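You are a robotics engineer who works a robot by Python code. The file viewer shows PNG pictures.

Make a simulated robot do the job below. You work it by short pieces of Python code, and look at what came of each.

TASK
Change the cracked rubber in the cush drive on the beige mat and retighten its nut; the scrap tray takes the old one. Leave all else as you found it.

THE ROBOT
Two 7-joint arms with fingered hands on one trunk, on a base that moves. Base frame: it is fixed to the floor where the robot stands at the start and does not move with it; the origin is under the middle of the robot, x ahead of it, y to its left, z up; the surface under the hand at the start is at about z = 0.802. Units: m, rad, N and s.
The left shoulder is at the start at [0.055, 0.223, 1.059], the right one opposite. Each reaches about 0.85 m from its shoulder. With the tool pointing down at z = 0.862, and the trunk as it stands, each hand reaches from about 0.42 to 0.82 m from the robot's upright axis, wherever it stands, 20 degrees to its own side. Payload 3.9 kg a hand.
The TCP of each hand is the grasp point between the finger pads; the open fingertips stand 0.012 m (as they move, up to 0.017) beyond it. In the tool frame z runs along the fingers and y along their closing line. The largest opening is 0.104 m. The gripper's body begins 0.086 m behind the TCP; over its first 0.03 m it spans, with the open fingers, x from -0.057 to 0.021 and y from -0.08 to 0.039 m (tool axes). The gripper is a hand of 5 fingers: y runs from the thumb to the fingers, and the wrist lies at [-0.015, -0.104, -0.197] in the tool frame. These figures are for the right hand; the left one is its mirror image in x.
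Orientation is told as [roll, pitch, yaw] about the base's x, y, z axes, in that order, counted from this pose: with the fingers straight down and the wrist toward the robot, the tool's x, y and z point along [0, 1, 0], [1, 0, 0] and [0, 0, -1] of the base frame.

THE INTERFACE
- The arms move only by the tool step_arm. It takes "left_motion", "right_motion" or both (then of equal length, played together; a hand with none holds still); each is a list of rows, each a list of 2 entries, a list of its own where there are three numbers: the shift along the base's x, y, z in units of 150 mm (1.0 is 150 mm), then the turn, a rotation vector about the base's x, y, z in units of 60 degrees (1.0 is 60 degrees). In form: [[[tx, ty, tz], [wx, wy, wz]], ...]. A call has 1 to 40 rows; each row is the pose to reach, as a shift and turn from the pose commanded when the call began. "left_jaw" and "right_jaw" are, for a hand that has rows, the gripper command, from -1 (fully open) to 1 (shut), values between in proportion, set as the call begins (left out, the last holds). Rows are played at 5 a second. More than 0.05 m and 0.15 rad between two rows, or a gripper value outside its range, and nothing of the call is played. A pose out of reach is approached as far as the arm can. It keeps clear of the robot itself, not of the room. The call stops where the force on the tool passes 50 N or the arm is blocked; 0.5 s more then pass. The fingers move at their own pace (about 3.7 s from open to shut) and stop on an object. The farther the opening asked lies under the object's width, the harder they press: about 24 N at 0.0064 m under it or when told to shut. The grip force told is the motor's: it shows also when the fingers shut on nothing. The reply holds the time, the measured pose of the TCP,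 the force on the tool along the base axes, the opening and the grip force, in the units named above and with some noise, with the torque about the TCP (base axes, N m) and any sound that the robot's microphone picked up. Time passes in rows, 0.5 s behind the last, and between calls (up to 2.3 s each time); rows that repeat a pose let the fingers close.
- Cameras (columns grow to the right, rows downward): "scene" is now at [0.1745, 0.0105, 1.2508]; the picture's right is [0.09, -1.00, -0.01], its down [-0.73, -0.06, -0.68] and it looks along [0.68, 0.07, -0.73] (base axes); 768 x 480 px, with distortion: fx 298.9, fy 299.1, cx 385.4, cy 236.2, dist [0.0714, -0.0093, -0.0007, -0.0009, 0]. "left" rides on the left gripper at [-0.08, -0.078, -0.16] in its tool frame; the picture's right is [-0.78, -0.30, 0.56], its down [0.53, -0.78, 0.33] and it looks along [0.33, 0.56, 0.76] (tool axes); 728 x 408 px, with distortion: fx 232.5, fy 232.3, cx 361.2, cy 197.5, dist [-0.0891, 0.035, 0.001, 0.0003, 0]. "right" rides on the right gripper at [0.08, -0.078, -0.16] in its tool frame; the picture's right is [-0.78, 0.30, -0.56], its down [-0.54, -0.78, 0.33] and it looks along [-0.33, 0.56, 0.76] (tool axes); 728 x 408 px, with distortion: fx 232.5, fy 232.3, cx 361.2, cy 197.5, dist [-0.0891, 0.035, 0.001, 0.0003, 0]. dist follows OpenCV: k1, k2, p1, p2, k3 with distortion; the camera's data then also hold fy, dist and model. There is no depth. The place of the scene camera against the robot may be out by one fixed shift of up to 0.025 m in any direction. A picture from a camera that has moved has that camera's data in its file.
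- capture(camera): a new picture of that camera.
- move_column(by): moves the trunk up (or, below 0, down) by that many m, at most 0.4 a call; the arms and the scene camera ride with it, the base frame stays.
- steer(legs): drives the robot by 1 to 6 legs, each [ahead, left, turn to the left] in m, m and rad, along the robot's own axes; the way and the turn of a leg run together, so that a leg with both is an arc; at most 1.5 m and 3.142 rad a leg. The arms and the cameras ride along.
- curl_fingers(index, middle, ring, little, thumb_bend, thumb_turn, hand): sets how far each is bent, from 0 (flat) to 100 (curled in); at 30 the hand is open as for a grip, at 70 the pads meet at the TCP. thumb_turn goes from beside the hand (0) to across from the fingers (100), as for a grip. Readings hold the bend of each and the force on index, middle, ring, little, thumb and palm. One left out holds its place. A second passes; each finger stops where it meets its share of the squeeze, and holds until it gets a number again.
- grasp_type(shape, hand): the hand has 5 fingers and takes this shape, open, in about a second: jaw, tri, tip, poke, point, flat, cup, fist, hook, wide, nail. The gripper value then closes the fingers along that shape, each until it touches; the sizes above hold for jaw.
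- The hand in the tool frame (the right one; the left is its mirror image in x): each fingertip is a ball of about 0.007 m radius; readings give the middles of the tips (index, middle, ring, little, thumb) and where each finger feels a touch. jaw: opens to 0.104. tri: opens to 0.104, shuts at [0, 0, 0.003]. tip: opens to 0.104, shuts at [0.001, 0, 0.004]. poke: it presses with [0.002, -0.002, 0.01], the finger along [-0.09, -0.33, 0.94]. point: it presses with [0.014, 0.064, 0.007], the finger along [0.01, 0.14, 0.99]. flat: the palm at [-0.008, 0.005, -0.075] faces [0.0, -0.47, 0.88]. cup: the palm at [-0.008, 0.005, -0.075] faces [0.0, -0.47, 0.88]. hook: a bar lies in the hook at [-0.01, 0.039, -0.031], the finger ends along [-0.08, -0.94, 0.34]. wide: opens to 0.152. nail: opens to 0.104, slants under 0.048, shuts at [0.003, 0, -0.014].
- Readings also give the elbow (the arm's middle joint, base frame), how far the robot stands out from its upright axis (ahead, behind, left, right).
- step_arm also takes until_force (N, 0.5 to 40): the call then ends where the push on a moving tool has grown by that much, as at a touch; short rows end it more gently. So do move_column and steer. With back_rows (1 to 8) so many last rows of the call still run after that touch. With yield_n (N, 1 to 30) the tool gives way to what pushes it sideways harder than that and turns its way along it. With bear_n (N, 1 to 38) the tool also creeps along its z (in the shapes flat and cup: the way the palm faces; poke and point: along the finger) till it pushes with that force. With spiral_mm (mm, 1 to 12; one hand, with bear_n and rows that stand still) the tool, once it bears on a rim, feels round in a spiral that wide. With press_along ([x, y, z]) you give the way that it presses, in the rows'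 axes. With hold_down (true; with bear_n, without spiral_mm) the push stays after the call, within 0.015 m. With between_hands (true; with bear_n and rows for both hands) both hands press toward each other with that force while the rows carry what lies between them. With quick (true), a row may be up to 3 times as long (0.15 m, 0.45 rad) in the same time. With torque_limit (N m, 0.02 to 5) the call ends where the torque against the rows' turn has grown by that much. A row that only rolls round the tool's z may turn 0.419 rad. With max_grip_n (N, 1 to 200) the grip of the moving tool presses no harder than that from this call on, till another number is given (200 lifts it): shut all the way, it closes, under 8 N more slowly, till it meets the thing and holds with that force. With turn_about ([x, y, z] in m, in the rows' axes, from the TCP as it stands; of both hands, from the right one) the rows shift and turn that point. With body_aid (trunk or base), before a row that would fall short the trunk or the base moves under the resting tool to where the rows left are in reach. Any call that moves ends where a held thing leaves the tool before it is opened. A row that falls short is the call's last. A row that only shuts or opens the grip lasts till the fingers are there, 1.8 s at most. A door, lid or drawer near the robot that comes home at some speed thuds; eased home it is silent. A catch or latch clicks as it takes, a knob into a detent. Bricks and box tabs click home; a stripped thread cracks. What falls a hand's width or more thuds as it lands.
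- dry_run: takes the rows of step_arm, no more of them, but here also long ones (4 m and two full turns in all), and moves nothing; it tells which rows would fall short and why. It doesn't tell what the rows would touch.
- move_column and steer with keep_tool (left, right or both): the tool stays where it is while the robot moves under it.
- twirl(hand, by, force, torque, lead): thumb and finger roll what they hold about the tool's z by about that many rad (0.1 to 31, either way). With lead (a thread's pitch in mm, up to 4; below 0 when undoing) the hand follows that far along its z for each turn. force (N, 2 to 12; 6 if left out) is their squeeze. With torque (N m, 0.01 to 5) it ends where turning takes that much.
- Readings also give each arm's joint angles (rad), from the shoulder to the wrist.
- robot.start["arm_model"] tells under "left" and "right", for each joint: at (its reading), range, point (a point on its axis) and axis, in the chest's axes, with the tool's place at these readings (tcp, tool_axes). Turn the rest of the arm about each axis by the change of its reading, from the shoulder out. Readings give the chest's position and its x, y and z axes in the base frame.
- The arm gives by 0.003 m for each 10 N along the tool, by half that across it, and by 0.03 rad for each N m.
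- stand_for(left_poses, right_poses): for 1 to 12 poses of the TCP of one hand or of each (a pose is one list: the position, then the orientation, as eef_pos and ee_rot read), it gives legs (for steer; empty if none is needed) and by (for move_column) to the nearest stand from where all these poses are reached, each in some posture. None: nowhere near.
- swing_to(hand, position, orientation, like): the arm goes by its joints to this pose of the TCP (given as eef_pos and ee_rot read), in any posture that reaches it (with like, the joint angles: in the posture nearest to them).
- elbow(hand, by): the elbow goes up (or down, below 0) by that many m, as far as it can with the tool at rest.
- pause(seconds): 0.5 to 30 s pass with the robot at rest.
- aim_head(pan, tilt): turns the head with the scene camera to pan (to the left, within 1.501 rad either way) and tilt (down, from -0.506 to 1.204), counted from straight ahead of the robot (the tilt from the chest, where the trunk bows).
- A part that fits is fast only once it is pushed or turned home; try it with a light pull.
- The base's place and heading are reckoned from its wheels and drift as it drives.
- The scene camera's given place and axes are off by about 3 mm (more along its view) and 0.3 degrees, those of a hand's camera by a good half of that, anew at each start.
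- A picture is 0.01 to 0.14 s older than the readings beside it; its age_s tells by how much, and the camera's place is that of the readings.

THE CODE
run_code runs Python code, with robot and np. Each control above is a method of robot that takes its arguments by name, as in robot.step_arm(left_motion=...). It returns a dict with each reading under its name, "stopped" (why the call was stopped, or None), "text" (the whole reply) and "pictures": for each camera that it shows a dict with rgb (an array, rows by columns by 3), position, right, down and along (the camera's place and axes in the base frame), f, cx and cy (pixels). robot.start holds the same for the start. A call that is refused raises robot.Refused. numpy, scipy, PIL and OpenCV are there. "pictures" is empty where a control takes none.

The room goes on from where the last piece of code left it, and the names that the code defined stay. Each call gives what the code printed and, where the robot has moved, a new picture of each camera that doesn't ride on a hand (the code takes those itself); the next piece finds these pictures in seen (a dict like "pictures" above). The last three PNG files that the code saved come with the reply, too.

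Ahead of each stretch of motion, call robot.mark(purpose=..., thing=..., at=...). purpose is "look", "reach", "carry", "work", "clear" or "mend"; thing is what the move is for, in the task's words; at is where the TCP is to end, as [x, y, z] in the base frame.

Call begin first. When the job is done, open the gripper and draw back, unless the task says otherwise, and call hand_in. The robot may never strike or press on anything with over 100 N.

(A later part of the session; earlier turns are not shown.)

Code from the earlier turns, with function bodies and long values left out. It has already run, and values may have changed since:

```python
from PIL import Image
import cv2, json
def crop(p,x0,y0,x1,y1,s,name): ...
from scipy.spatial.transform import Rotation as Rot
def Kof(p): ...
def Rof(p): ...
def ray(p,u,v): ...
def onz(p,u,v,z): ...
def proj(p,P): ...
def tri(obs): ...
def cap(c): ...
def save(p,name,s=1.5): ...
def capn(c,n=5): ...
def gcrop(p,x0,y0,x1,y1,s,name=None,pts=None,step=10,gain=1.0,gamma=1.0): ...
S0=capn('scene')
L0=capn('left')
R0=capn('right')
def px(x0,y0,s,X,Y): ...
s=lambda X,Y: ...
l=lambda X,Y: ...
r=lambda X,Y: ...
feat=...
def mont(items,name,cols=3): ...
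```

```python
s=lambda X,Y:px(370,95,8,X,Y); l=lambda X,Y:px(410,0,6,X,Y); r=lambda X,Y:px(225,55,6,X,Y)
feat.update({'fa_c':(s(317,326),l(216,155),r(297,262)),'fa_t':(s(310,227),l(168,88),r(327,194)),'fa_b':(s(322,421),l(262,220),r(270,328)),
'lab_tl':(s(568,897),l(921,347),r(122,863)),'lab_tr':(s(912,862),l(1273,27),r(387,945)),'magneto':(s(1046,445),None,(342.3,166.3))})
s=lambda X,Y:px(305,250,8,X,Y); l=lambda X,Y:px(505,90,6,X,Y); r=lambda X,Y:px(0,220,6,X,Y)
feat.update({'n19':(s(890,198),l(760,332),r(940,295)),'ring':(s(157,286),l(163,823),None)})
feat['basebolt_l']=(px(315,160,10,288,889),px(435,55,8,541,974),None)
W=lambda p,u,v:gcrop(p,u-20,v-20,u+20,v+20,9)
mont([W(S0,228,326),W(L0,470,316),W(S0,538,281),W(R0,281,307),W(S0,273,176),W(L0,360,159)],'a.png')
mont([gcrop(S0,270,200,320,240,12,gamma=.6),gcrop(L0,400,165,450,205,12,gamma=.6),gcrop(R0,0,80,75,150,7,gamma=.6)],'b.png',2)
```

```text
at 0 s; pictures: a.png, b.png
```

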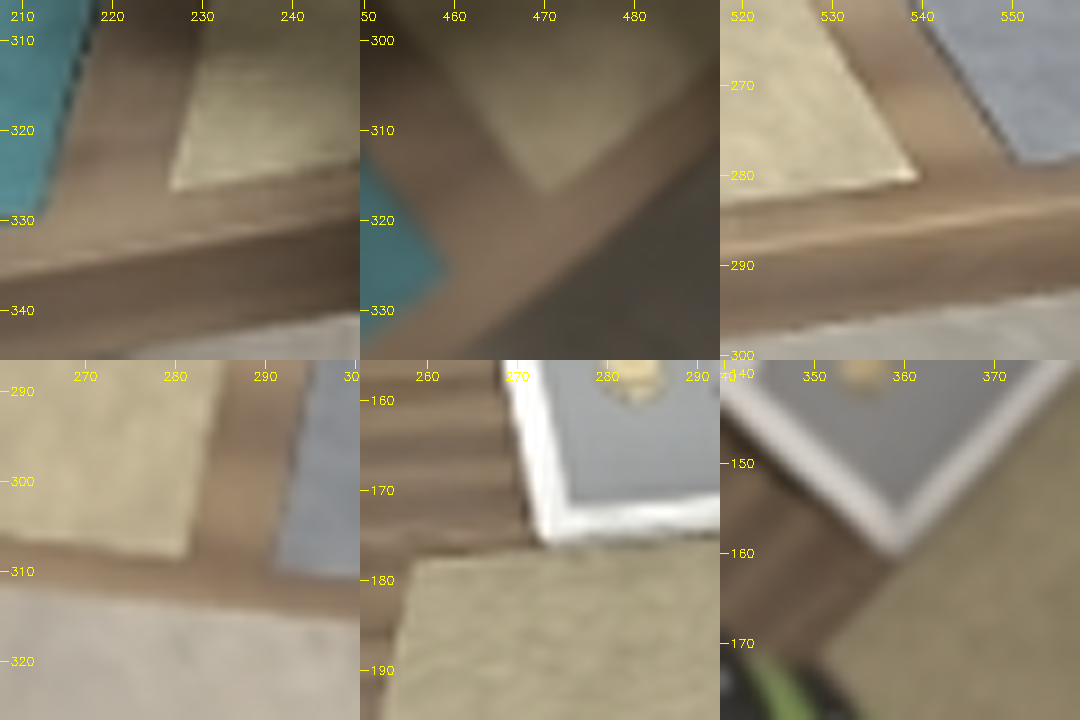

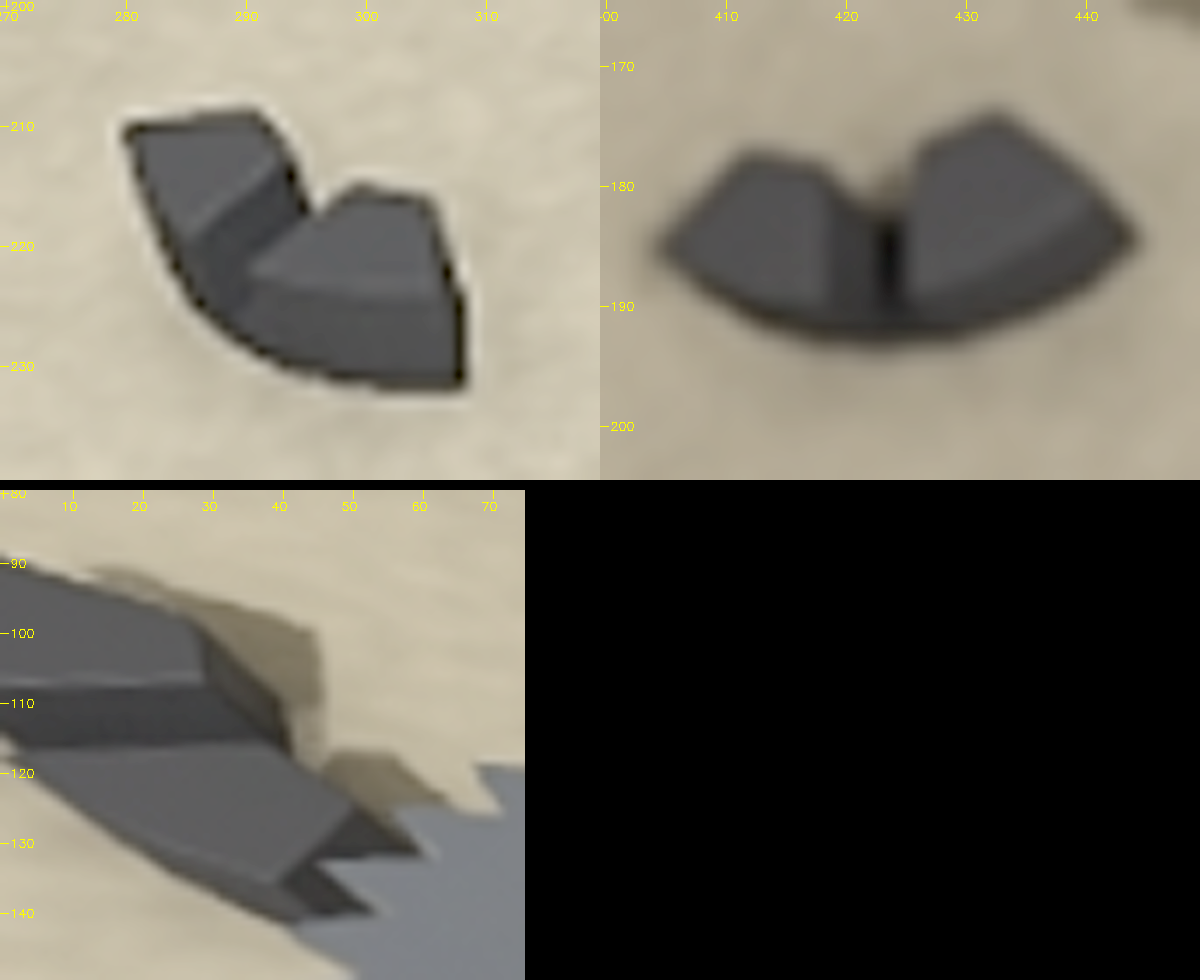

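```python
from scipy.optimize import least_squares
feat.update({'mat_nl':((226.2,326.8),(470.2,317.3),None),'mat_nr':((539.8,280.4),None,(281.4,308.4)),'card_bl':((272.6,176.2),(358.9,160.6),None)})
for p,c in ((S0,'scene'),(L0,'left'),(R0,'right')): p['cam']=c
OBS=[]
for k,f in feat.items():
    for p,uv in zip((S0,L0,R0),f):
        if uv is not None: OBS.append((k,p,uv))
CAL={c:np.zeros(6) for c in ('scene','left','right')}
def cor(p,cal=None):
    x=(cal or CAL)[p['cam']];R=Rof(p);q=dict(p)
    q['position']=np.array(p['position'])+R@x[:3];R2=R@Rot.from_rotvec(x[3:]).as_matrix()
    q['right'],q['down'],q['along']=R2.T;return q
ZK={'mat_nl':(0.803,0.003),'mat_nr':(0.803,0.003)}
def BA():
    names=sorted({o[0] for o in OBS})
    X0=[tri([(cor(p),*uv) for k,p,uv in OBS if k==n])[0] for n in names]
    def f(x):
        cal={'scene':x[:6],'left':x[6:12],'right':x[12:18]};P=dict(zip(names,x[18:].reshape(-1,3)))
        cs={}
        res=[]
        for k,p,uv in OBS:
            if id(p) not in cs: cs[id(p)]=cor(p,cal)
            res.append((proj(cs[id(p)],P[k])[0]-uv)/0.35)
        res.append(x[:3]/0.015);res.append(x[3:6]/0.005)
        for o in (6,12): res.append(x[o:o+3]/0.0017);res.append(x[o+3:o+6]/0.003)
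        res.append([(P[k][2]-z)/sg for k,(z,sg) in ZK.items()])
        return np.concatenate(res)
    r=least_squares(f,np.concatenate([CAL['scene'],CAL['left'],CAL['right'],np.ravel(X0)]),x_scale=0.001)
    CAL.update({'scene':r.x[:6],'left':r.x[6:12],'right':r.x[12:18]})
    print('rms px',np.sqrt(np.mean(r.fun[:2*len(OBS)]**2))*.35,CAL)
    return dict(zip(names,r.x[18:].reshape(-1,3))),r
PT,r_=BA()
for k,v in PT.items(): print(k,v)
print([(o[0],o[1]['cam'],(r_.fun[2*i:2*i+2]*.35).round(1)) for i,o in enumerate(OBS) if np.abs(r_.fun[2*i:2*i+2]).max()>1.5])
```

```text
rms px 0.14603810586095486 {'scene': array([ 0.0067,  0.0113,  0.0047,  0.0017, -0.0012, -0.0019]), 'left': array([-0.0004, -0.0013,  0.0019, -0.0017,  0.0006,  0.0006]), 'right': array([ 0.0001,  0.0014, -0.0019,  0.0008, -0.0002, -0.0004])}
basebolt_l [0.5266 0.1215 0.8163]
basebolt_r [0.5511 0.0236 0.8167]
bf [0.629  0.0958 0.9046]
bl [0.5771 0.1265 0.9043]
bn [0.5464 0.0746 0.9042]
br [0.5983 0.044  0.9046]
card_bl [0.7542 0.3402 0.8033]
fa_b [0.8499 0.0114 0.8406]
fa_c [0.8632 0.0148 0.865 ]
fa_t [0.8771 0.0182 0.8891]
lab_tl [ 0.6405 -0.06    0.8313]
lab_tr [ 0.6608 -0.1474  0.8319]
magneto [ 0.827  -0.201   0.8529]
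mat_nl [0.366  0.2739 0.8032]
mat_nr [ 0.4944 -0.2268  0.8025]
n19 [ 0.4734 -0.0147  0.823 ]
ring [0.4375 0.1355 0.825 ]
stud [0.5878 0.085  0.9303]
[('lab_tl', 'right', array([ 0.1, -0.8]))]
at 0 s; pictures: none, as the robot has not moved
```

```python
def ortho(p,cx,cy,z,hx,hy,res,grid=0.01,gamma=1.0,gain=1.0,polys=None,raw=False):
    q=cor(p);nx=int(round(2*hx/res));ny=int(round(2*hy/res))
    xs=cx+hx-(np.arange(nx)+.5)*res;ys=cy+hy-(np.arange(ny)+.5)*res
    X,Y=np.meshgrid(xs,ys,indexing='ij');P=np.stack([X,Y,np.full_like(X,z)],-1).reshape(-1,3)
    uv=fproj(q,P).reshape(nx,ny,2).astype(np.float32)
    im=cv2.remap(p['rgb'],uv[...,0],uv[...,1],cv2.INTER_CUBIC)
    if raw: return im
    im=(np.clip((im/255.)**gamma*gain,0,1)*255).astype(np.uint8).copy()
    for x in np.arange(np.ceil((cx-hx)/grid),np.floor((cx+hx)/grid)+1)*grid:
        v=int((cx+hx-x)/res);cv2.line(im,(0,v),(8,v),(255,255,0),1);cv2.putText(im,'%d'%round(x*1000),(10,v+4),0,.38,(255,255,0),1)
        for y in np.arange(np.ceil((cy-hy)/grid),np.floor((cy+hy)/grid)+1)*grid:
            u=int((cy+hy-y)/res);cv2.circle(im,(u,v),1,(0,255,255),-1)
    for y in np.arange(np.ceil((cy-hy)/grid),np.floor((cy+hy)/grid)+1)*grid:
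        u=int((cy+hy-y)/res);cv2.line(im,(u,0),(u,8),(255,255,0),1);cv2.putText(im,'%d'%round(y*1000),(u-10,20),0,.38,(255,255,0),1)
    for pl in polys or []:
        pts=np.array([[((cy+hy-a[1])/res-.5)*16,((cx+hx-a[0])/res-.5)*16] for a in pl]).round().astype(np.int32)
        cv2.polylines(im,[pts],True,(255,0,255),1,cv2.LINE_AA,4)
    return im
def fproj(q,P):
    c=(np.atleast_2d(P)-q['position'])@Rof(q);x=c[:,0]/c[:,2];y=c[:,1]/c[:,2];k1,k2,p1,p2,k3=q['dist'];r2=x*x+y*y;g=1+k1*r2+k2*r2*r2
    return np.stack([q['f']*(x*g+2*p1*x*y+p2*(r2+2*x*x))+q['cx'],q['fy']*(y*g+p1*(r2+2*y*y)+2*p2*x*y)+q['cy']],-1)
def ngon(c,r,n=48,a0=0): return [(c[0]+r*np.cos(np.radians(a0)+2*np.pi*i/n),c[1]+r*np.sin(np.radians(a0)+2*np.pi*i/n)) for i in range(n)]
mont([ortho(p,0.46,0.04,0.823,0.05,0.125,0.00025) for p in (S0,L0,R0)],'a.png',1)
C=np.array([0.5877,0.0851])
mont([ortho(p,*C,z,0.025,0.025,0.000125,polys=pl) for z,pl in ((0.928,[ngon(C,.01097,6,0)]),(0.914,[ngon(C,.02)])) for p in (S0,L0,R0)],'b.png',3)
Image.fromarray(ortho(S0,0.6,0.07,0.803,0.27,0.36,0.0006,grid=0.05)).save('c.png')
```

```text
at 0 s; pictures: a.png, b.png, c.png
```

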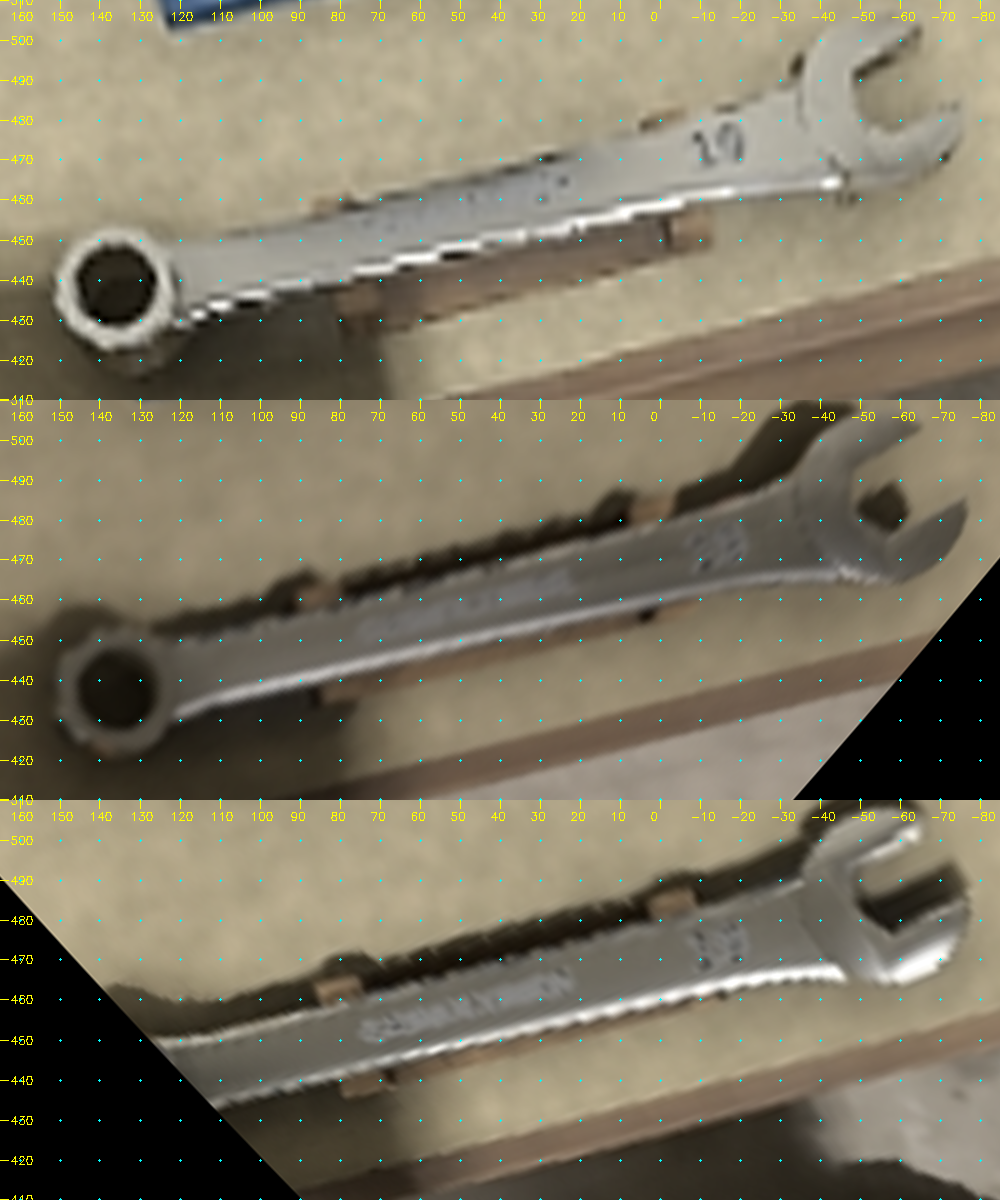

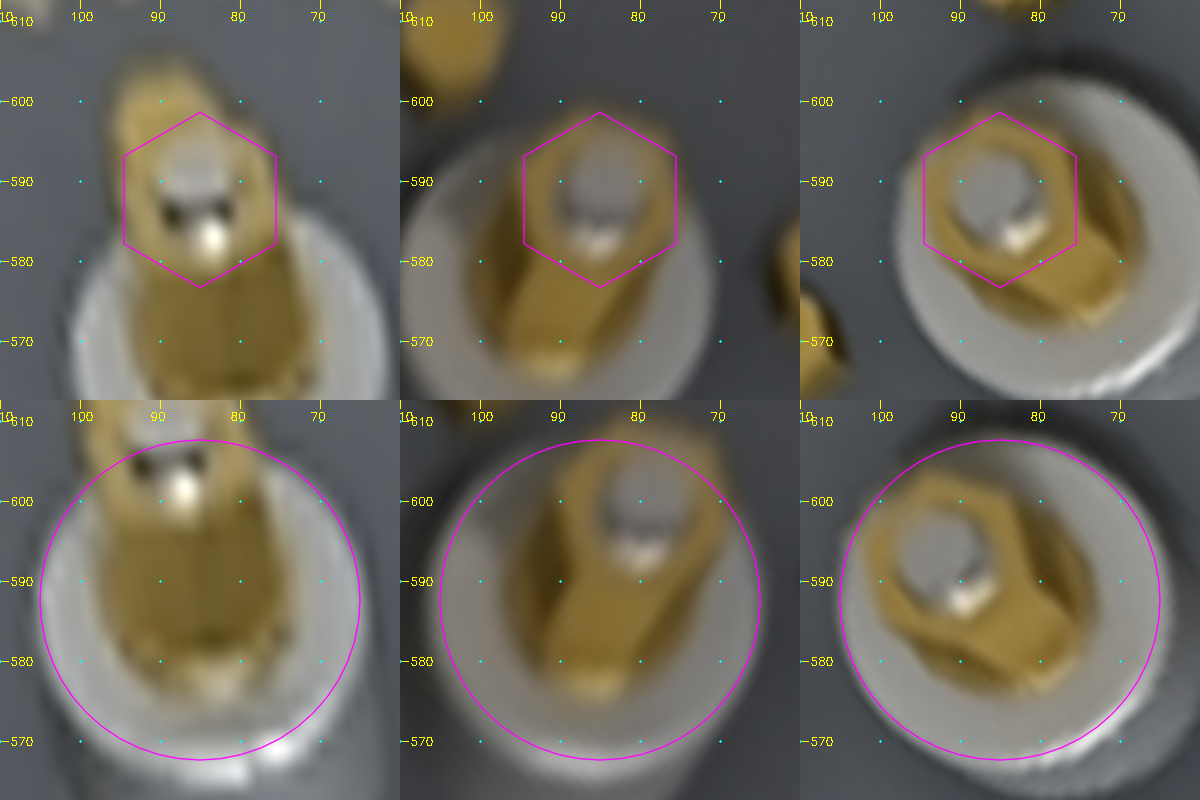

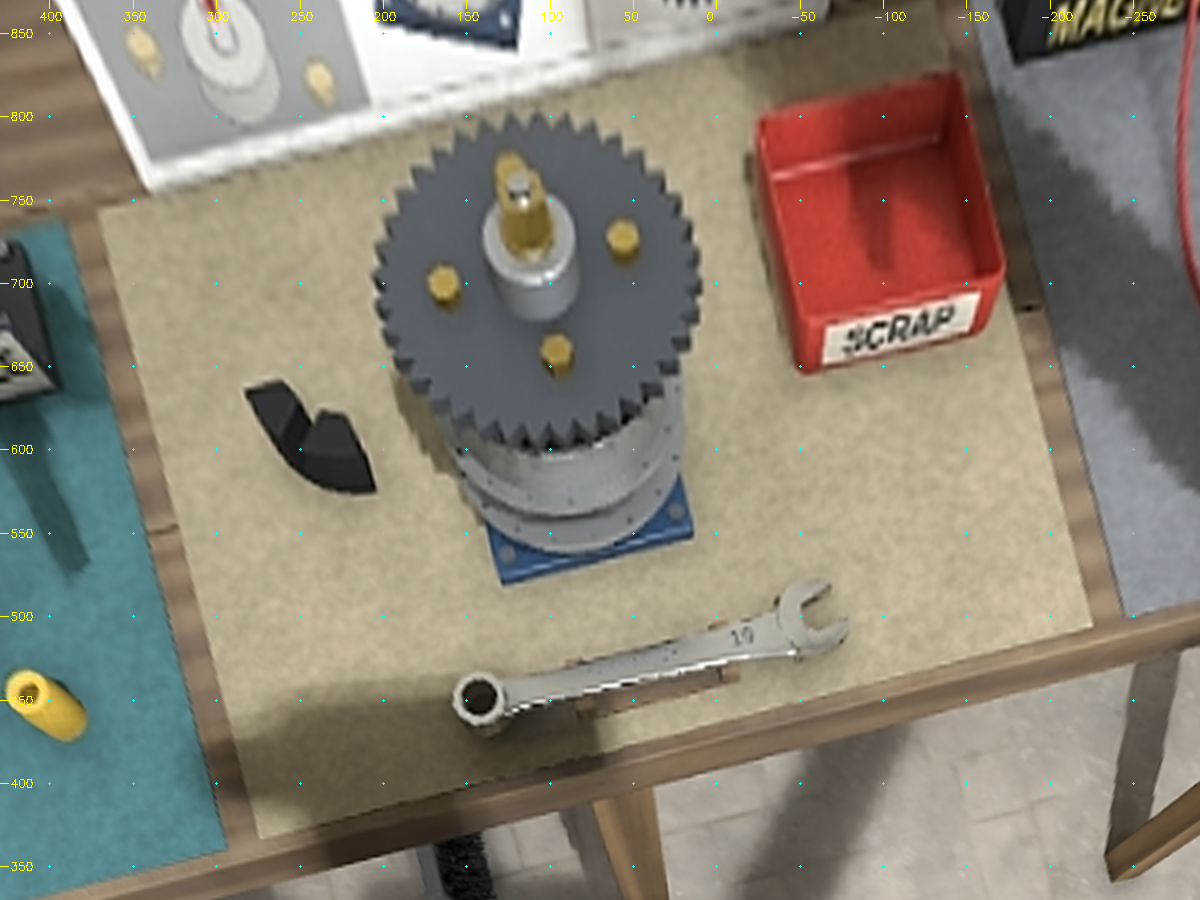

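```python
R00=np.array([[0,1,0],[1,0,0],[0,0,-1.]]).T
def Rt(rpy): return Rot.from_euler('xyz',rpy).as_matrix()@R00
def Ry(yaw,roll=0,pitch=0): return Rt(np.radians([roll,pitch,yaw]))
def rpy(R): return Rot.from_matrix(R@R00.T).as_euler('xyz')
def rd(): return robot.capture(camera='scene')
def pose(h,r=None,n=1):
    rs=[r] if r is not None else [rd() for _ in range(n)]
    return np.mean([q[h+'_eef_pos'] for q in rs],0),Rt(np.mean([q[h+'_ee_rot'] for q in rs],0))
CMD={h:pose(h,n=6) for h in ('left','right')}
def path(p0,R0,wps,v=0.03,w=0.12,ease=True,smooth=0.0):
    # dense, corner-rounded, eased path
    P=[np.array(p0,float)]+[np.array(a,float) for a,_ in wps];Rs=[R0]
    for _,b in wps: Rs.append(Rs[-1] if b is None else b)
    V=[Rot.from_matrix(b@R0.T).as_rotvec() for b in Rs]
    Q=np.hstack([P,V]);T=[0]
    for i in range(len(P)-1): T.append(T[-1]+max(np.linalg.norm(P[i+1]-P[i])/v,np.linalg.norm(V[i+1]-V[i])/w,1e-6))
    n=int(np.ceil(T[-1]*(1.25 if ease else 1)-1e-9));n=max(n,1)
    u=np.arange(1,n+1)/n
    if ease: u=0.5*u+0.5*(3*u**2-2*u**3)
    f=lambda t:np.array([np.interp(t,T,Q[:,j]) for j in range(6)])
    out=[]
    for t in u*T[-1]:
        h=min(smooth,t,T[-1]-t);out.append(np.mean([f(t+d) for d in np.linspace(-h,h,9)],0))
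    return [[list(map(float,(q[:3]-P[0])/0.15)),list(map(float,q[3:]/np.radians(60)))] for q in out]
def show(r,hs=('left','right')):
    print('t',r['time_s'],'stopped:',r['stopped'])
    known=('left_','right_','time_s','trunk travel','robot x','stands out','chest ','head pan')
    ex=[l for l in r['text'].split('\n') if not l.startswith(known)]
    if ex: print(' | '.join(ex))
    for h in hs:
        print(h,'pos',r[h+'_eef_pos'],'rot',np.degrees(r[h+'_ee_rot']).round(1),'F',r[h+'_force'],'M',r[h+'_moment'],'w',r[h+'_width'],'gf',r[h+'_gripper_force'],'ff',r[h+'_finger forces'])
        for k in r:
            if k.startswith(h) and k not in robot.start: print('  ',k,r[k])
def run(rows,jaws={},quiet=False,**kw):
    n=max(len(x) for x in rows.values())
    for h in rows: rows[h]=rows[h]+[rows[h][-1]]*(n-len(rows[h]));kw[h+'_motion']=rows[h]
    for h,j in jaws.items():
        if j is not None: kw[h+'_jaw']=float(j)
    r=robot.step_arm(**kw)
    for h in rows:
        p0,R0=CMD[h];dp=np.array(rows[h][-1][0])*.15;dR=Rot.from_rotvec(np.array(rows[h][-1][1])*np.radians(60)).as_matrix()
        if 'turn_about' in kw: a=np.array(kw['turn_about']);dp=dp+a-dR@a
        CMD[h]=(p0+dp,dR@R0)
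        if r['stopped'] or any(k in kw for k in ('bear_n','yield_n')): CMD[h]=pose(h,r)
    if not quiet: show(r,list(rows))
    return r
def go(h,wps,jaw=None,v=0.03,w=0.11,hold=0,smooth=1.0,ease=True,**kw):
    rows=path(*CMD[h],wps,v,w,ease,smooth);rows+= [rows[-1]]*hold
    return run({h:rows},{h:jaw},**kw)
def dry(h,wps):
    p0,R0=CMD[h]
    rows=[[list(map(float,(np.array(a)-p0)/.15)),list(map(float,Rot.from_matrix(b@R0.T).as_rotvec()/np.radians(60)))] for a,b in wps]
    print(robot.dry_run(**{h+'_motion':rows})['text'])
J=lambda w:1-2*w/0.104
print(CMD, np.std([rd()['right_eef_pos'] for _ in range(8)],0),np.std([rd()['right_force'] for _ in range(8)],0))
G=np.array([0.4603,0.0402,0.821])
tc=lambda a,z:[C[0]+.098*np.sin(np.radians(a)),C[1]-.098*np.cos(np.radians(a)),z]
dry('right',[(G+[0,0,.07],Ry(13.7)),(G,Ry(13.7)),(G+[0,0,.13],Ry(13.7))]+[(tc(a,.922),Ry(a)) for a in (-20,0,20,40,60,80)])
dry('left',[([*C,.96],Ry(-20))]+[([*C,.90],Ry(a)) for a in (-20,-50,-80,-110,-20,10,40,60)]+[([.47,.21,.85],Ry(-20)),([.7,-.09,.85],Ry(-30))])
```

```text
Traceback (most recent call last):
  File "code9", line 10, in <module>
    CMD={h:pose(h,n=6) for h in ('left','right')}
           ~~~~^^^^^^^
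  File "code9", line 9, in pose
    return np.mean([q[h+'_eef_pos'] for q in rs],0),Rt(np.mean([q[h+'_ee_rot'] for q in rs],0))
                    ~^^^^^^^^^^^^^^
KeyError: 'left_eef_pos'
at 0 s; pictures: none, as the robot has not moved
```

```python
r=robot.capture(camera='right');print(r.keys(),r['text'])
print(np.array([cap('right')['position'] for _ in range(6)]))
print([m for m in dir(robot) if not m.startswith('_')])
```

```text
dict_keys(['stopped', 'text', 'taken', 'pictures']) taken
[[ 0.4662 -0.0872  1.2871]
 [ 0.4662 -0.0872  1.2871]
 [ 0.4662 -0.0872  1.2871]
 [ 0.4662 -0.0872  1.2871]
 [ 0.4662 -0.0872  1.2871]
 [ 0.4662 -0.0872  1.2871]]
['Refused', 'start']
at 0 s; pictures: none, as the robot has not moved
```

```python
def pose(h,r): return np.array(r[h+'_eef_pos'],float),Rt(r[h+'_ee_rot'])
CMD={h:(pose(h,robot.start)[0],Ry(0)) for h in ('left','right')}
def path(p0,R0,wps,v=0.03,w=0.12,ease=True,smooth=0.0):
    P=[np.array(p0,float)]+[np.array(a,float) for a,_ in wps];Rs=[R0]
    for _,b in wps: Rs.append(Rs[-1] if b is None else b)
    V=[Rot.from_matrix(b@R0.T).as_rotvec() for b in Rs]
    Q=np.hstack([P,V]);T=[0]
    for i in range(len(P)-1): T.append(T[-1]+max(np.linalg.norm(P[i+1]-P[i])/(v[i] if np.ndim(v) else v),np.linalg.norm(V[i+1]-V[i])/w,1e-6))
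    n=int(np.ceil(T[-1]*(1.25 if ease else 1)-1e-9));n=max(n,1)
    u=np.arange(1,n+1)/n
    if ease: u=0.5*u+0.5*(3*u**2-2*u**3)
    f=lambda t:np.array([np.interp(t,T,Q[:,j]) for j in range(6)])
    out=[]
    for t in u*T[-1]:
        h=max(0,min(smooth,t,T[-1]-t));out.append(np.mean([f(t+d) for d in np.linspace(-h,h,9)],0))
    return [[list(map(float,(q[:3]-P[0])/0.15)),list(map(float,q[3:]/np.radians(60)))] for q in out]
def show(r,hs=('left','right')):
    print('t',r['time_s'],'stopped:',r['stopped'])
    known=('left_','right_','time_s','trunk travel','robot x','stands out','chest ','head pan')
    ex=[l for l in r['text'].split('\n') if not l.startswith(known)]
    if ex: print(' | '.join(ex))
    for h in hs:
        print(h,'pos',r[h+'_eef_pos'],'rot',np.degrees(r[h+'_ee_rot']).round(1),'F',r[h+'_force'],'M',r[h+'_moment'],'w',r[h+'_width'],'gf',r[h+'_gripper_force'],'ff',r[h+'_finger forces'])
        for k in r:
            if k.startswith(h) and k not in robot.start: print('  ',k,r[k])
def run(rows,jaws={},quiet=False,**kw):
    global LAST
    n=max(len(x) for x in rows.values())
    for h in rows: rows[h]=rows[h]+[rows[h][-1]]*(n-len(rows[h]));kw[h+'_motion']=rows[h]
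    for h,j in jaws.items():
        if j is not None: kw[h+'_jaw']=float(j)
    r=robot.step_arm(**kw);LAST=r
    for h in rows:
        p0,Ra=CMD[h];dp=np.array(rows[h][-1][0])*.15;dR=Rot.from_rotvec(np.array(rows[h][-1][1])*np.radians(60)).as_matrix()
        if 'turn_about' in kw: a=np.array(kw['turn_about']);dp=dp+a-dR@a
        CMD[h]=(p0+dp,dR@Ra)
        if r['stopped'] or any(k in kw for k in ('bear_n','yield_n')): CMD[h]=pose(h,r)
    if not quiet: show(r,list(rows))
    return r
def go(h,wps,jaw=None,v=0.035,w=0.12,hold=0,smooth=1.0,ease=True,**kw):
    rows=path(*CMD[h],wps,v,w,ease,smooth);rows+= [rows[-1]]*hold
    return run({h:rows},{h:jaw},**kw)
def dry(h,wps):
    p0,Ra=CMD[h]
    rows=[[list(map(float,(np.array(a)-p0)/.15)),list(map(float,Rot.from_matrix(b@Ra.T).as_rotvec()/np.radians(60)))] for a,b in wps]
    print(robot.dry_run(**{h+'_motion':rows})['text'])
J=lambda w:1-2*w/0.104
G=np.array([0.4603,0.0402,0.821])
tc=lambda a,z:[C[0]+.098*np.sin(np.radians(a)),C[1]-.098*np.cos(np.radians(a)),z]
dry('right',[(G+[0,0,.07],Ry(13.7)),(G,Ry(13.7)),(G+[0,0,.13],Ry(13.7))]+[(tc(a,.922),Ry(a)) for a in (-20,0,20,40,60,80)])
dry('left',[([*C,.96],Ry(-20))]+[([*C,.90],Ry(a)) for a in (-20,-50,-80,-110,-20,10,40,60)]+[([.47,.21,.85],Ry(-20)),([.7,-.09,.85],Ry(-30))])
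```

```text
right hand would fall short: row 8, 9 (row 8: joint 7 at its end (1 is at the shoulder); short by 0.03 m and 0.297 rad; the last pose is in reach with the trunk moved by -0.1 m; with body_aid the robot looks for a place from which the rows are in reach)
right fingertips at the last pose, as now bent (base frame): [[0.687, 0.126, 0.92], [0.704, 0.124, 0.919], [0.721, 0.121, 0.923], [0.735, 0.117, 0.942], [0.673, 0.01, 0.921]]
every row is in reach
left fingertips at the last pose, as now bent (base frame): [[0.747, -0.125, 0.849], [0.756, -0.11, 0.848], [0.765, -0.096, 0.852], [0.77, -0.082, 0.871], [0.648, -0.061, 0.85]]
at 0 s; pictures: scene
```

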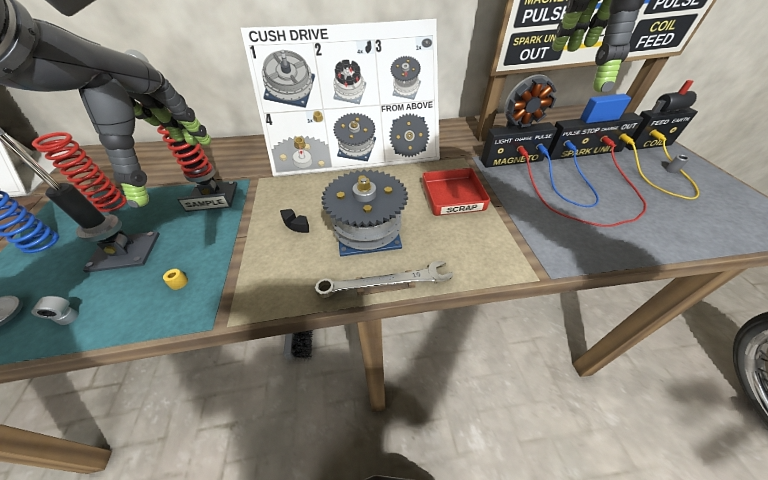

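```python
_capn=capn
def capn(c,n=4):
    p=_capn(c,n);p['cam']=c;return p
def all3(): return capn('scene'),capn('left'),capn('right')
robot.mark(purpose='reach',thing='spanner',at=list(map(float,G)))
r=go('right',[(G+[-0.008,-0.002,.085],Ry(13.7))],jaw=J(0.036),v=0.03)
print(r['right_fingertips'],r['right_bend'],r['right_joint angles'],CMD['right'][0],r['chest position'],r['robot x, y, heading'])
S1,L1,R1=all3();save(L1,'a.png',2);save(R1,'b.png',2)
```

```text
t 4.0 stopped: None
right joints allow a turn about the tool's z of: [5.585, -0.873]
right pos [0.4516, 0.0375, 0.9086] rot [-0.1  0.1 13.5] F [-1.0, 0.7, -0.2] M [-0.01, 0.04, 0.03] w 0.0353 gf 0.0 ff [0.0, 0.0, 0.1, 0.1, 0.0, 0.0]
   right joints allow a turn about the tool's z of [5.585, -0.873]
[[0.006, 0.0256, 0.0042], [-0.0102, 0.0249, 0.0044], [-0.0276, 0.026, 0.0005], [-0.0414, 0.0271, -0.0116], [-0.0001, -0.0256, 0.0032]] [56.0, 56.0, 56.0, 56.0, 56.0, 100.0] [1.714, 0.298, -1.401, 2.007, -2.157, 1.637, -1.742] [0.4523 0.0382 0.906 ] [0.017, 0.0021, 1.0665] [0.0013, 0.001, 0.005]
at 4 s; pictures: scene, a.png, b.png
```

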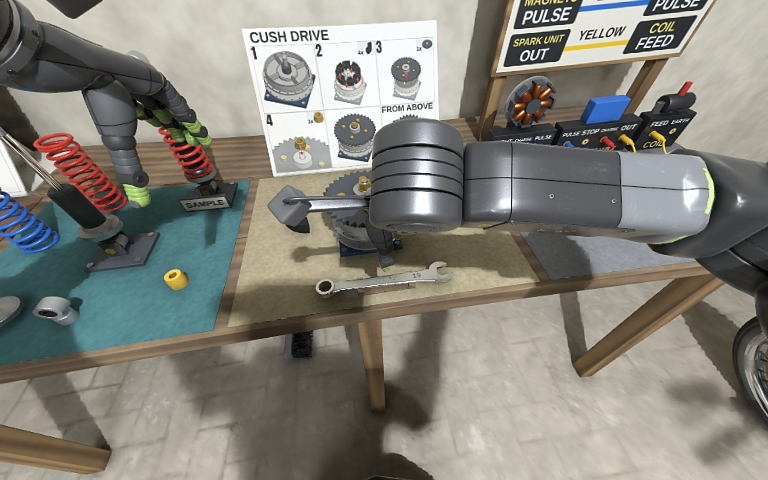

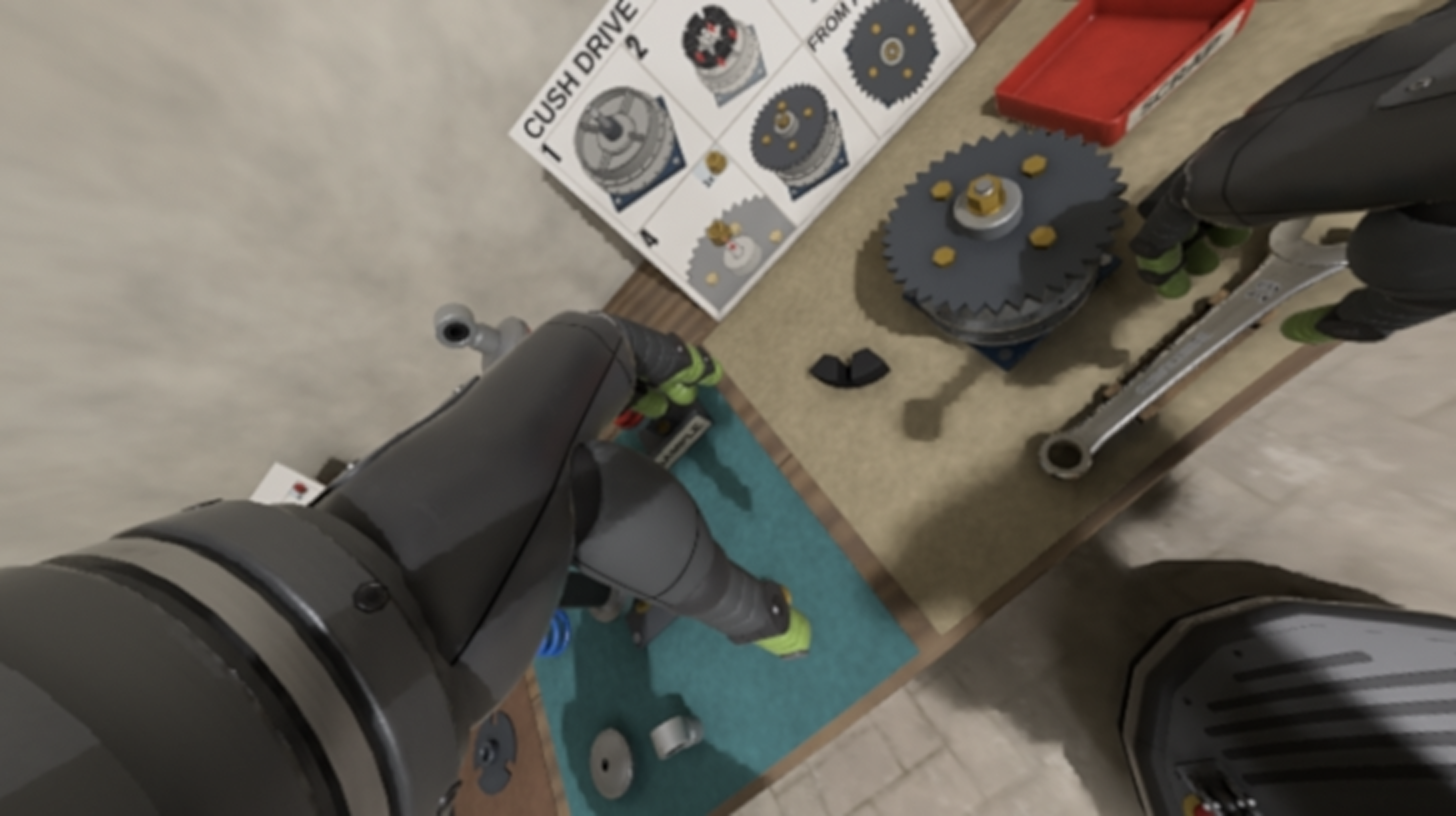

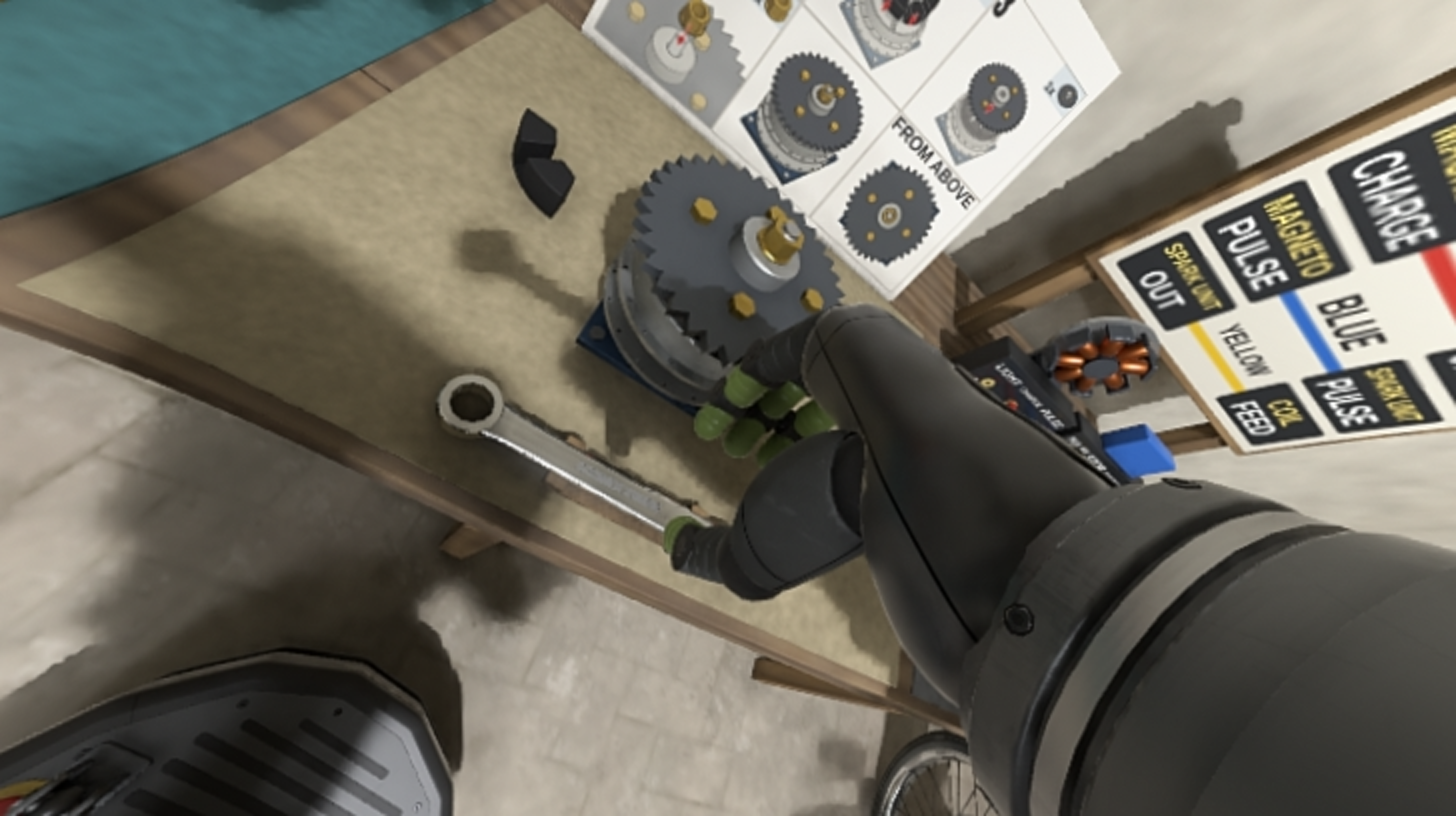

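```python
def inT(p,r,h):
    a,R=pose(h,r);return R.T@(p['position']-a),R.T@Rof(p)
print(inT(R0,robot.start,'right'),inT(R1,r,'right'));print(inT(L0,robot.start,'left'),inT(L1,r,'left'));print(L1['position'],r['left_eef_pos'],S1['position'])
q=cor(R1)
pts=proj(q,list(PT.values()))
print(dict(zip(PT,pts.round(1))))
gcrop(R1,280,70,480,210,6,'a.png',pts=pts)
gcrop(R1,210,178,365,280,8,'b.png',pts=pts,gamma=.7)
```

```text
(array([ 0.0804, -0.076 , -0.1601]), array([[-0.7764, -0.5336, -0.3352],
       [ 0.2954, -0.778 ,  0.5545],
       [-0.5567,  0.3315,  0.7617]])) (array([ 0.0798, -0.0778, -0.1597]), array([[-0.7748, -0.5369, -0.3338],
       [ 0.2965, -0.7749,  0.5582],
       [-0.5584,  0.3335,  0.7596]]))
(array([-0.0791, -0.078 , -0.1603]), array([[-0.7767,  0.5343,  0.3336],
       [-0.295 , -0.7765,  0.5567],
       [ 0.5565,  0.334 ,  0.7608]])) (array([-0.0792, -0.0779, -0.1604]), array([[-0.7761,  0.5346,  0.3343],
       [-0.2956, -0.7768,  0.556 ],
       [ 0.557 ,  0.3327,  0.761 ]]))
[0.3657 0.1941 1.2045] [0.4434, 0.273, 1.0439] [0.1737 0.0115 1.2519]
{'basebolt_l': array([299.8, 165.3]), 'basebolt_r': array([361.6, 206.2]), 'bf': array([390., 107.]), 'bl': array([353.6, 103.6]), 'bn': array([372.8, 151.2]), 'br': array([408. , 148.5]), 'card_bl': array([291. ,  14.3]), 'fa_b': array([435.9, 117.4]), 'fa_c': array([445.4, 107.2]), 'fa_t': array([455.2,  96.7]), 'lab_tl': array([425.4, 203.5]), 'lab_tr': array([458.4, 229.7]), 'magneto': array([494.8, 191. ]), 'mat_nl': array([ 12.6, 141.4]), 'mat_nr': array([448.2, 342.9]), 'n19': array([356. , 267.8]), 'ring': array([237.6, 199.7]), 'stud': array([397.1, 114.2])}
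at 4 s; pictures: a.png, b.png
```

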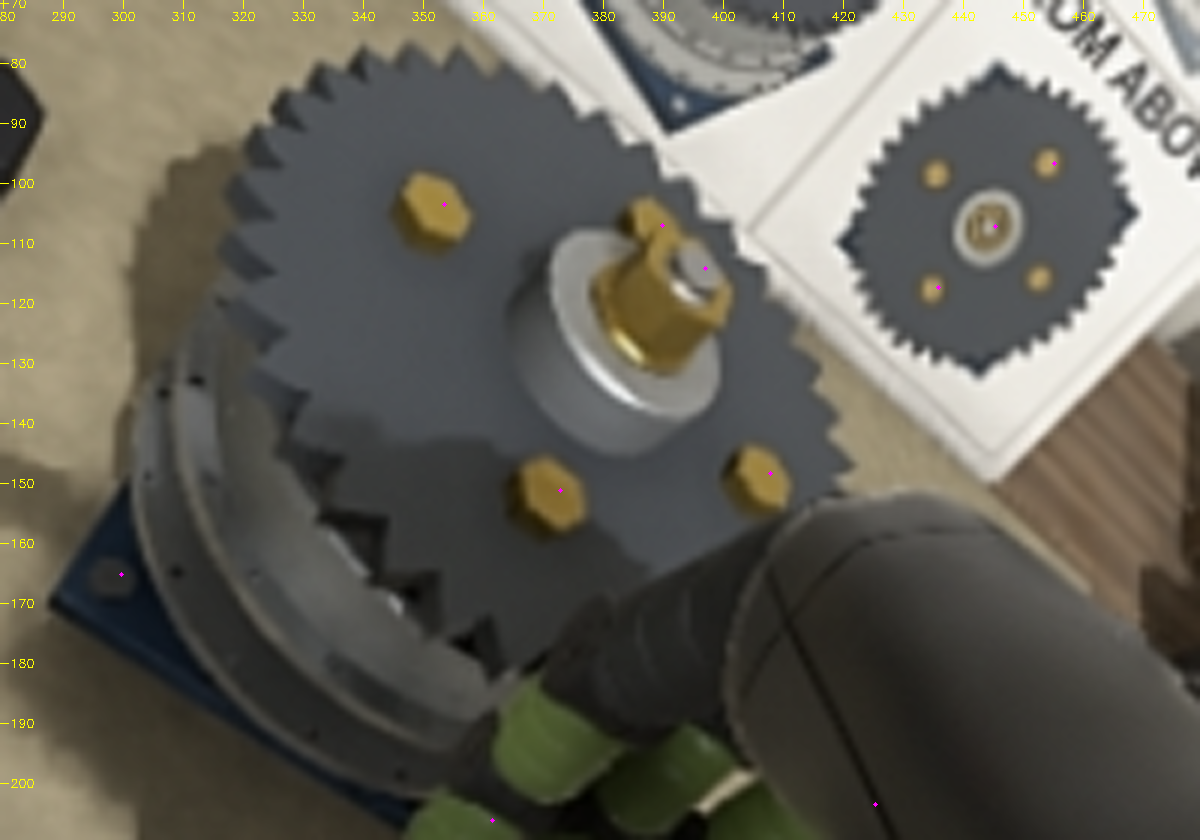

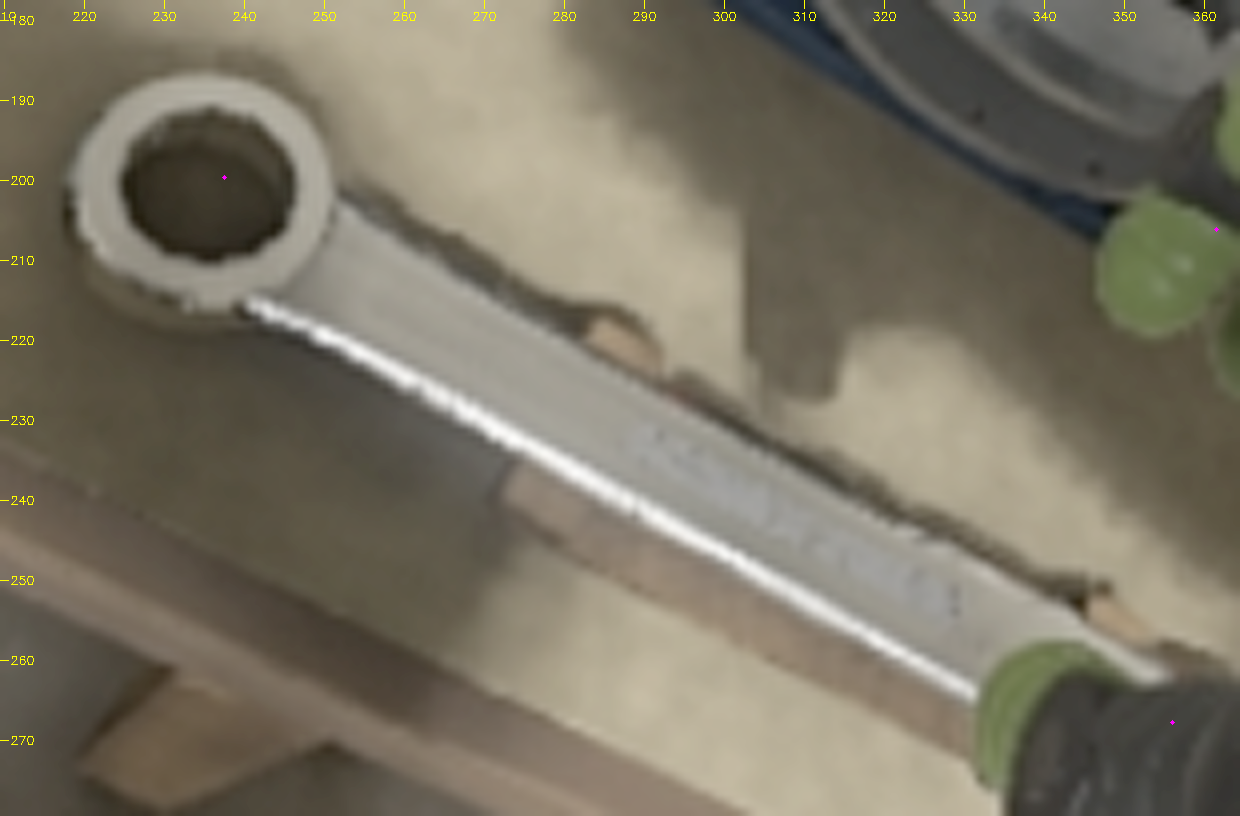

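```python
a=lambda X,Y:px(280,70,6,X,Y)
for k,uv in {'bl':a(437,207),'bn':a(553,494),'br':a(761,477),'stud':a(700,267),'basebolt_l':a(113,578),'fa_c':a(988,228),'fa_t':a(1048,163),'fa_b':a(931,289),'ring':px(210,178,8,209,186)}.items(): OBS.append((k,R1,uv))
def cor(p,cal=None,d=None):
    x=(cal or CAL)[p['cam']]+(p.get('d',np.zeros(6)) if d is None else d);R=Rof(p);q=dict(p)
    q['position']=np.array(p['position'])+R@x[:3];R2=R@Rot.from_rotvec(x[3:]).as_matrix()
    q['right'],q['down'],q['along']=R2.T;return q
def BA():
    names=sorted({o[0] for o in OBS});pics=list({id(o[1]):o[1] for o in OBS}.values());m=18+6*len(pics)
    X0=[tri([(cor(p),*uv) for k,p,uv in OBS if k==n])[0] for n in names]
    idx=[[i for i,o in enumerate(OBS) if o[1] is p] for p in pics];ni=np.array([names.index(o[0]) for o in OBS]);UV=np.array([o[2] for o in OBS],float)
    def f(x):
        cal={'scene':x[:6],'left':x[6:12],'right':x[12:18]};P=x[m:].reshape(-1,3);D=x[18:m].reshape(-1,6)
        E=np.zeros_like(UV)
        for p,d,ii in zip(pics,D,idx): E[ii]=fproj(cor(p,cal,d),P[ni[ii]])-UV[ii]
        res=[E.ravel()/.35,x[:3]/0.015,x[3:6]/0.005,D[:,:3].ravel()/.0005,D[:,3:].ravel()/.0015]
        for o in (6,12): res.append(x[o:o+3]/0.0017);res.append(x[o+3:o+6]/0.003)
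        res.append([(P[names.index(k)][2]-z)/sg for k,(z,sg) in ZK.items()])
        return np.concatenate(res)
    r=least_squares(f,np.concatenate([CAL['scene'],CAL['left'],CAL['right'],np.zeros(m-18),np.ravel(X0)]),x_scale=0.001)
    CAL.update({'scene':r.x[:6],'left':r.x[6:12],'right':r.x[12:18]})
    for p,d in zip(pics,r.x[18:m].reshape(-1,6)): p['d']=d
    print('rms px',np.sqrt(np.mean(r.fun[:2*len(OBS)]**2))*.35,CAL);print(r.x[18:m].reshape(-1,6))
    print([(o[0],o[1]['cam'],(r.fun[2*i:2*i+2]*.35).round(1)) for i,o in enumerate(OBS) if np.abs(r.fun[2*i:2*i+2]).max()>2])
    return dict(zip(names,r.x[m:].reshape(-1,3))),r
OBS.append(('mat_nl',R1,(8.6,142.5)))
PT,r_=BA()
for k,v in PT.items(): print(k,v)
mont([ortho(p,0.46,0.04,0.823,0.04,0.125,0.0002,gamma=.7) for p in (R1,L0,R0)],'a.png',1)
mont([gcrop(R1,0,125,40,160,12),ortho(R1,*PT['ring'],.02,.02,.00008,gamma=.6),ortho(R1,*PT['stud'][:2],.928,.02,.02,.00008,gamma=.8)],'b.png')
```

```text
rms px 0.1512440196539916 {'scene': array([ 0.007 ,  0.0114,  0.0037,  0.0003, -0.0013, -0.0025]), 'left': array([-0.0005, -0.0011,  0.0013, -0.0027,  0.0005,  0.0003]), 'right': array([ 0.0007,  0.0013, -0.0018,  0.0004,  0.0002, -0.0002])}
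[[ 0.      0.      0.      0.     -0.0001 -0.0002]
 [-0.     -0.0001  0.0001 -0.0007  0.0001  0.0001]
 [-0.0001  0.0002 -0.0002  0.     -0.0004 -0.0005]
 [ 0.0001 -0.0001  0.0001  0.0001  0.0005  0.0005]]
[('lab_tl', 'right', array([ 0.1, -0.8]))]
basebolt_l [0.5264 0.1217 0.8149]
basebolt_r [0.5511 0.0234 0.8154]
bf [0.6293 0.0959 0.9036]
bl [0.5773 0.1266 0.9034]
bn [0.5464 0.0745 0.9034]
br [0.5986 0.0439 0.9033]
card_bl [0.7553 0.3416 0.8011]
fa_b [0.8517 0.0113 0.8385]
fa_c [0.8651 0.0147 0.863 ]
fa_t [0.8787 0.0183 0.8876]
lab_tl [ 0.641  -0.0604  0.8299]
lab_tr [ 0.6615 -0.1481  0.8304]
magneto [ 0.8284 -0.2019  0.8514]
mat_nl [0.3652 0.2744 0.8018]
mat_nr [ 0.4942 -0.2278  0.8017]
n19 [ 0.4732 -0.015   0.8219]
ring [0.4368 0.1356 0.8239]
stud [0.588  0.0851 0.9299]
at 4 s; pictures: a.png, b.png
```

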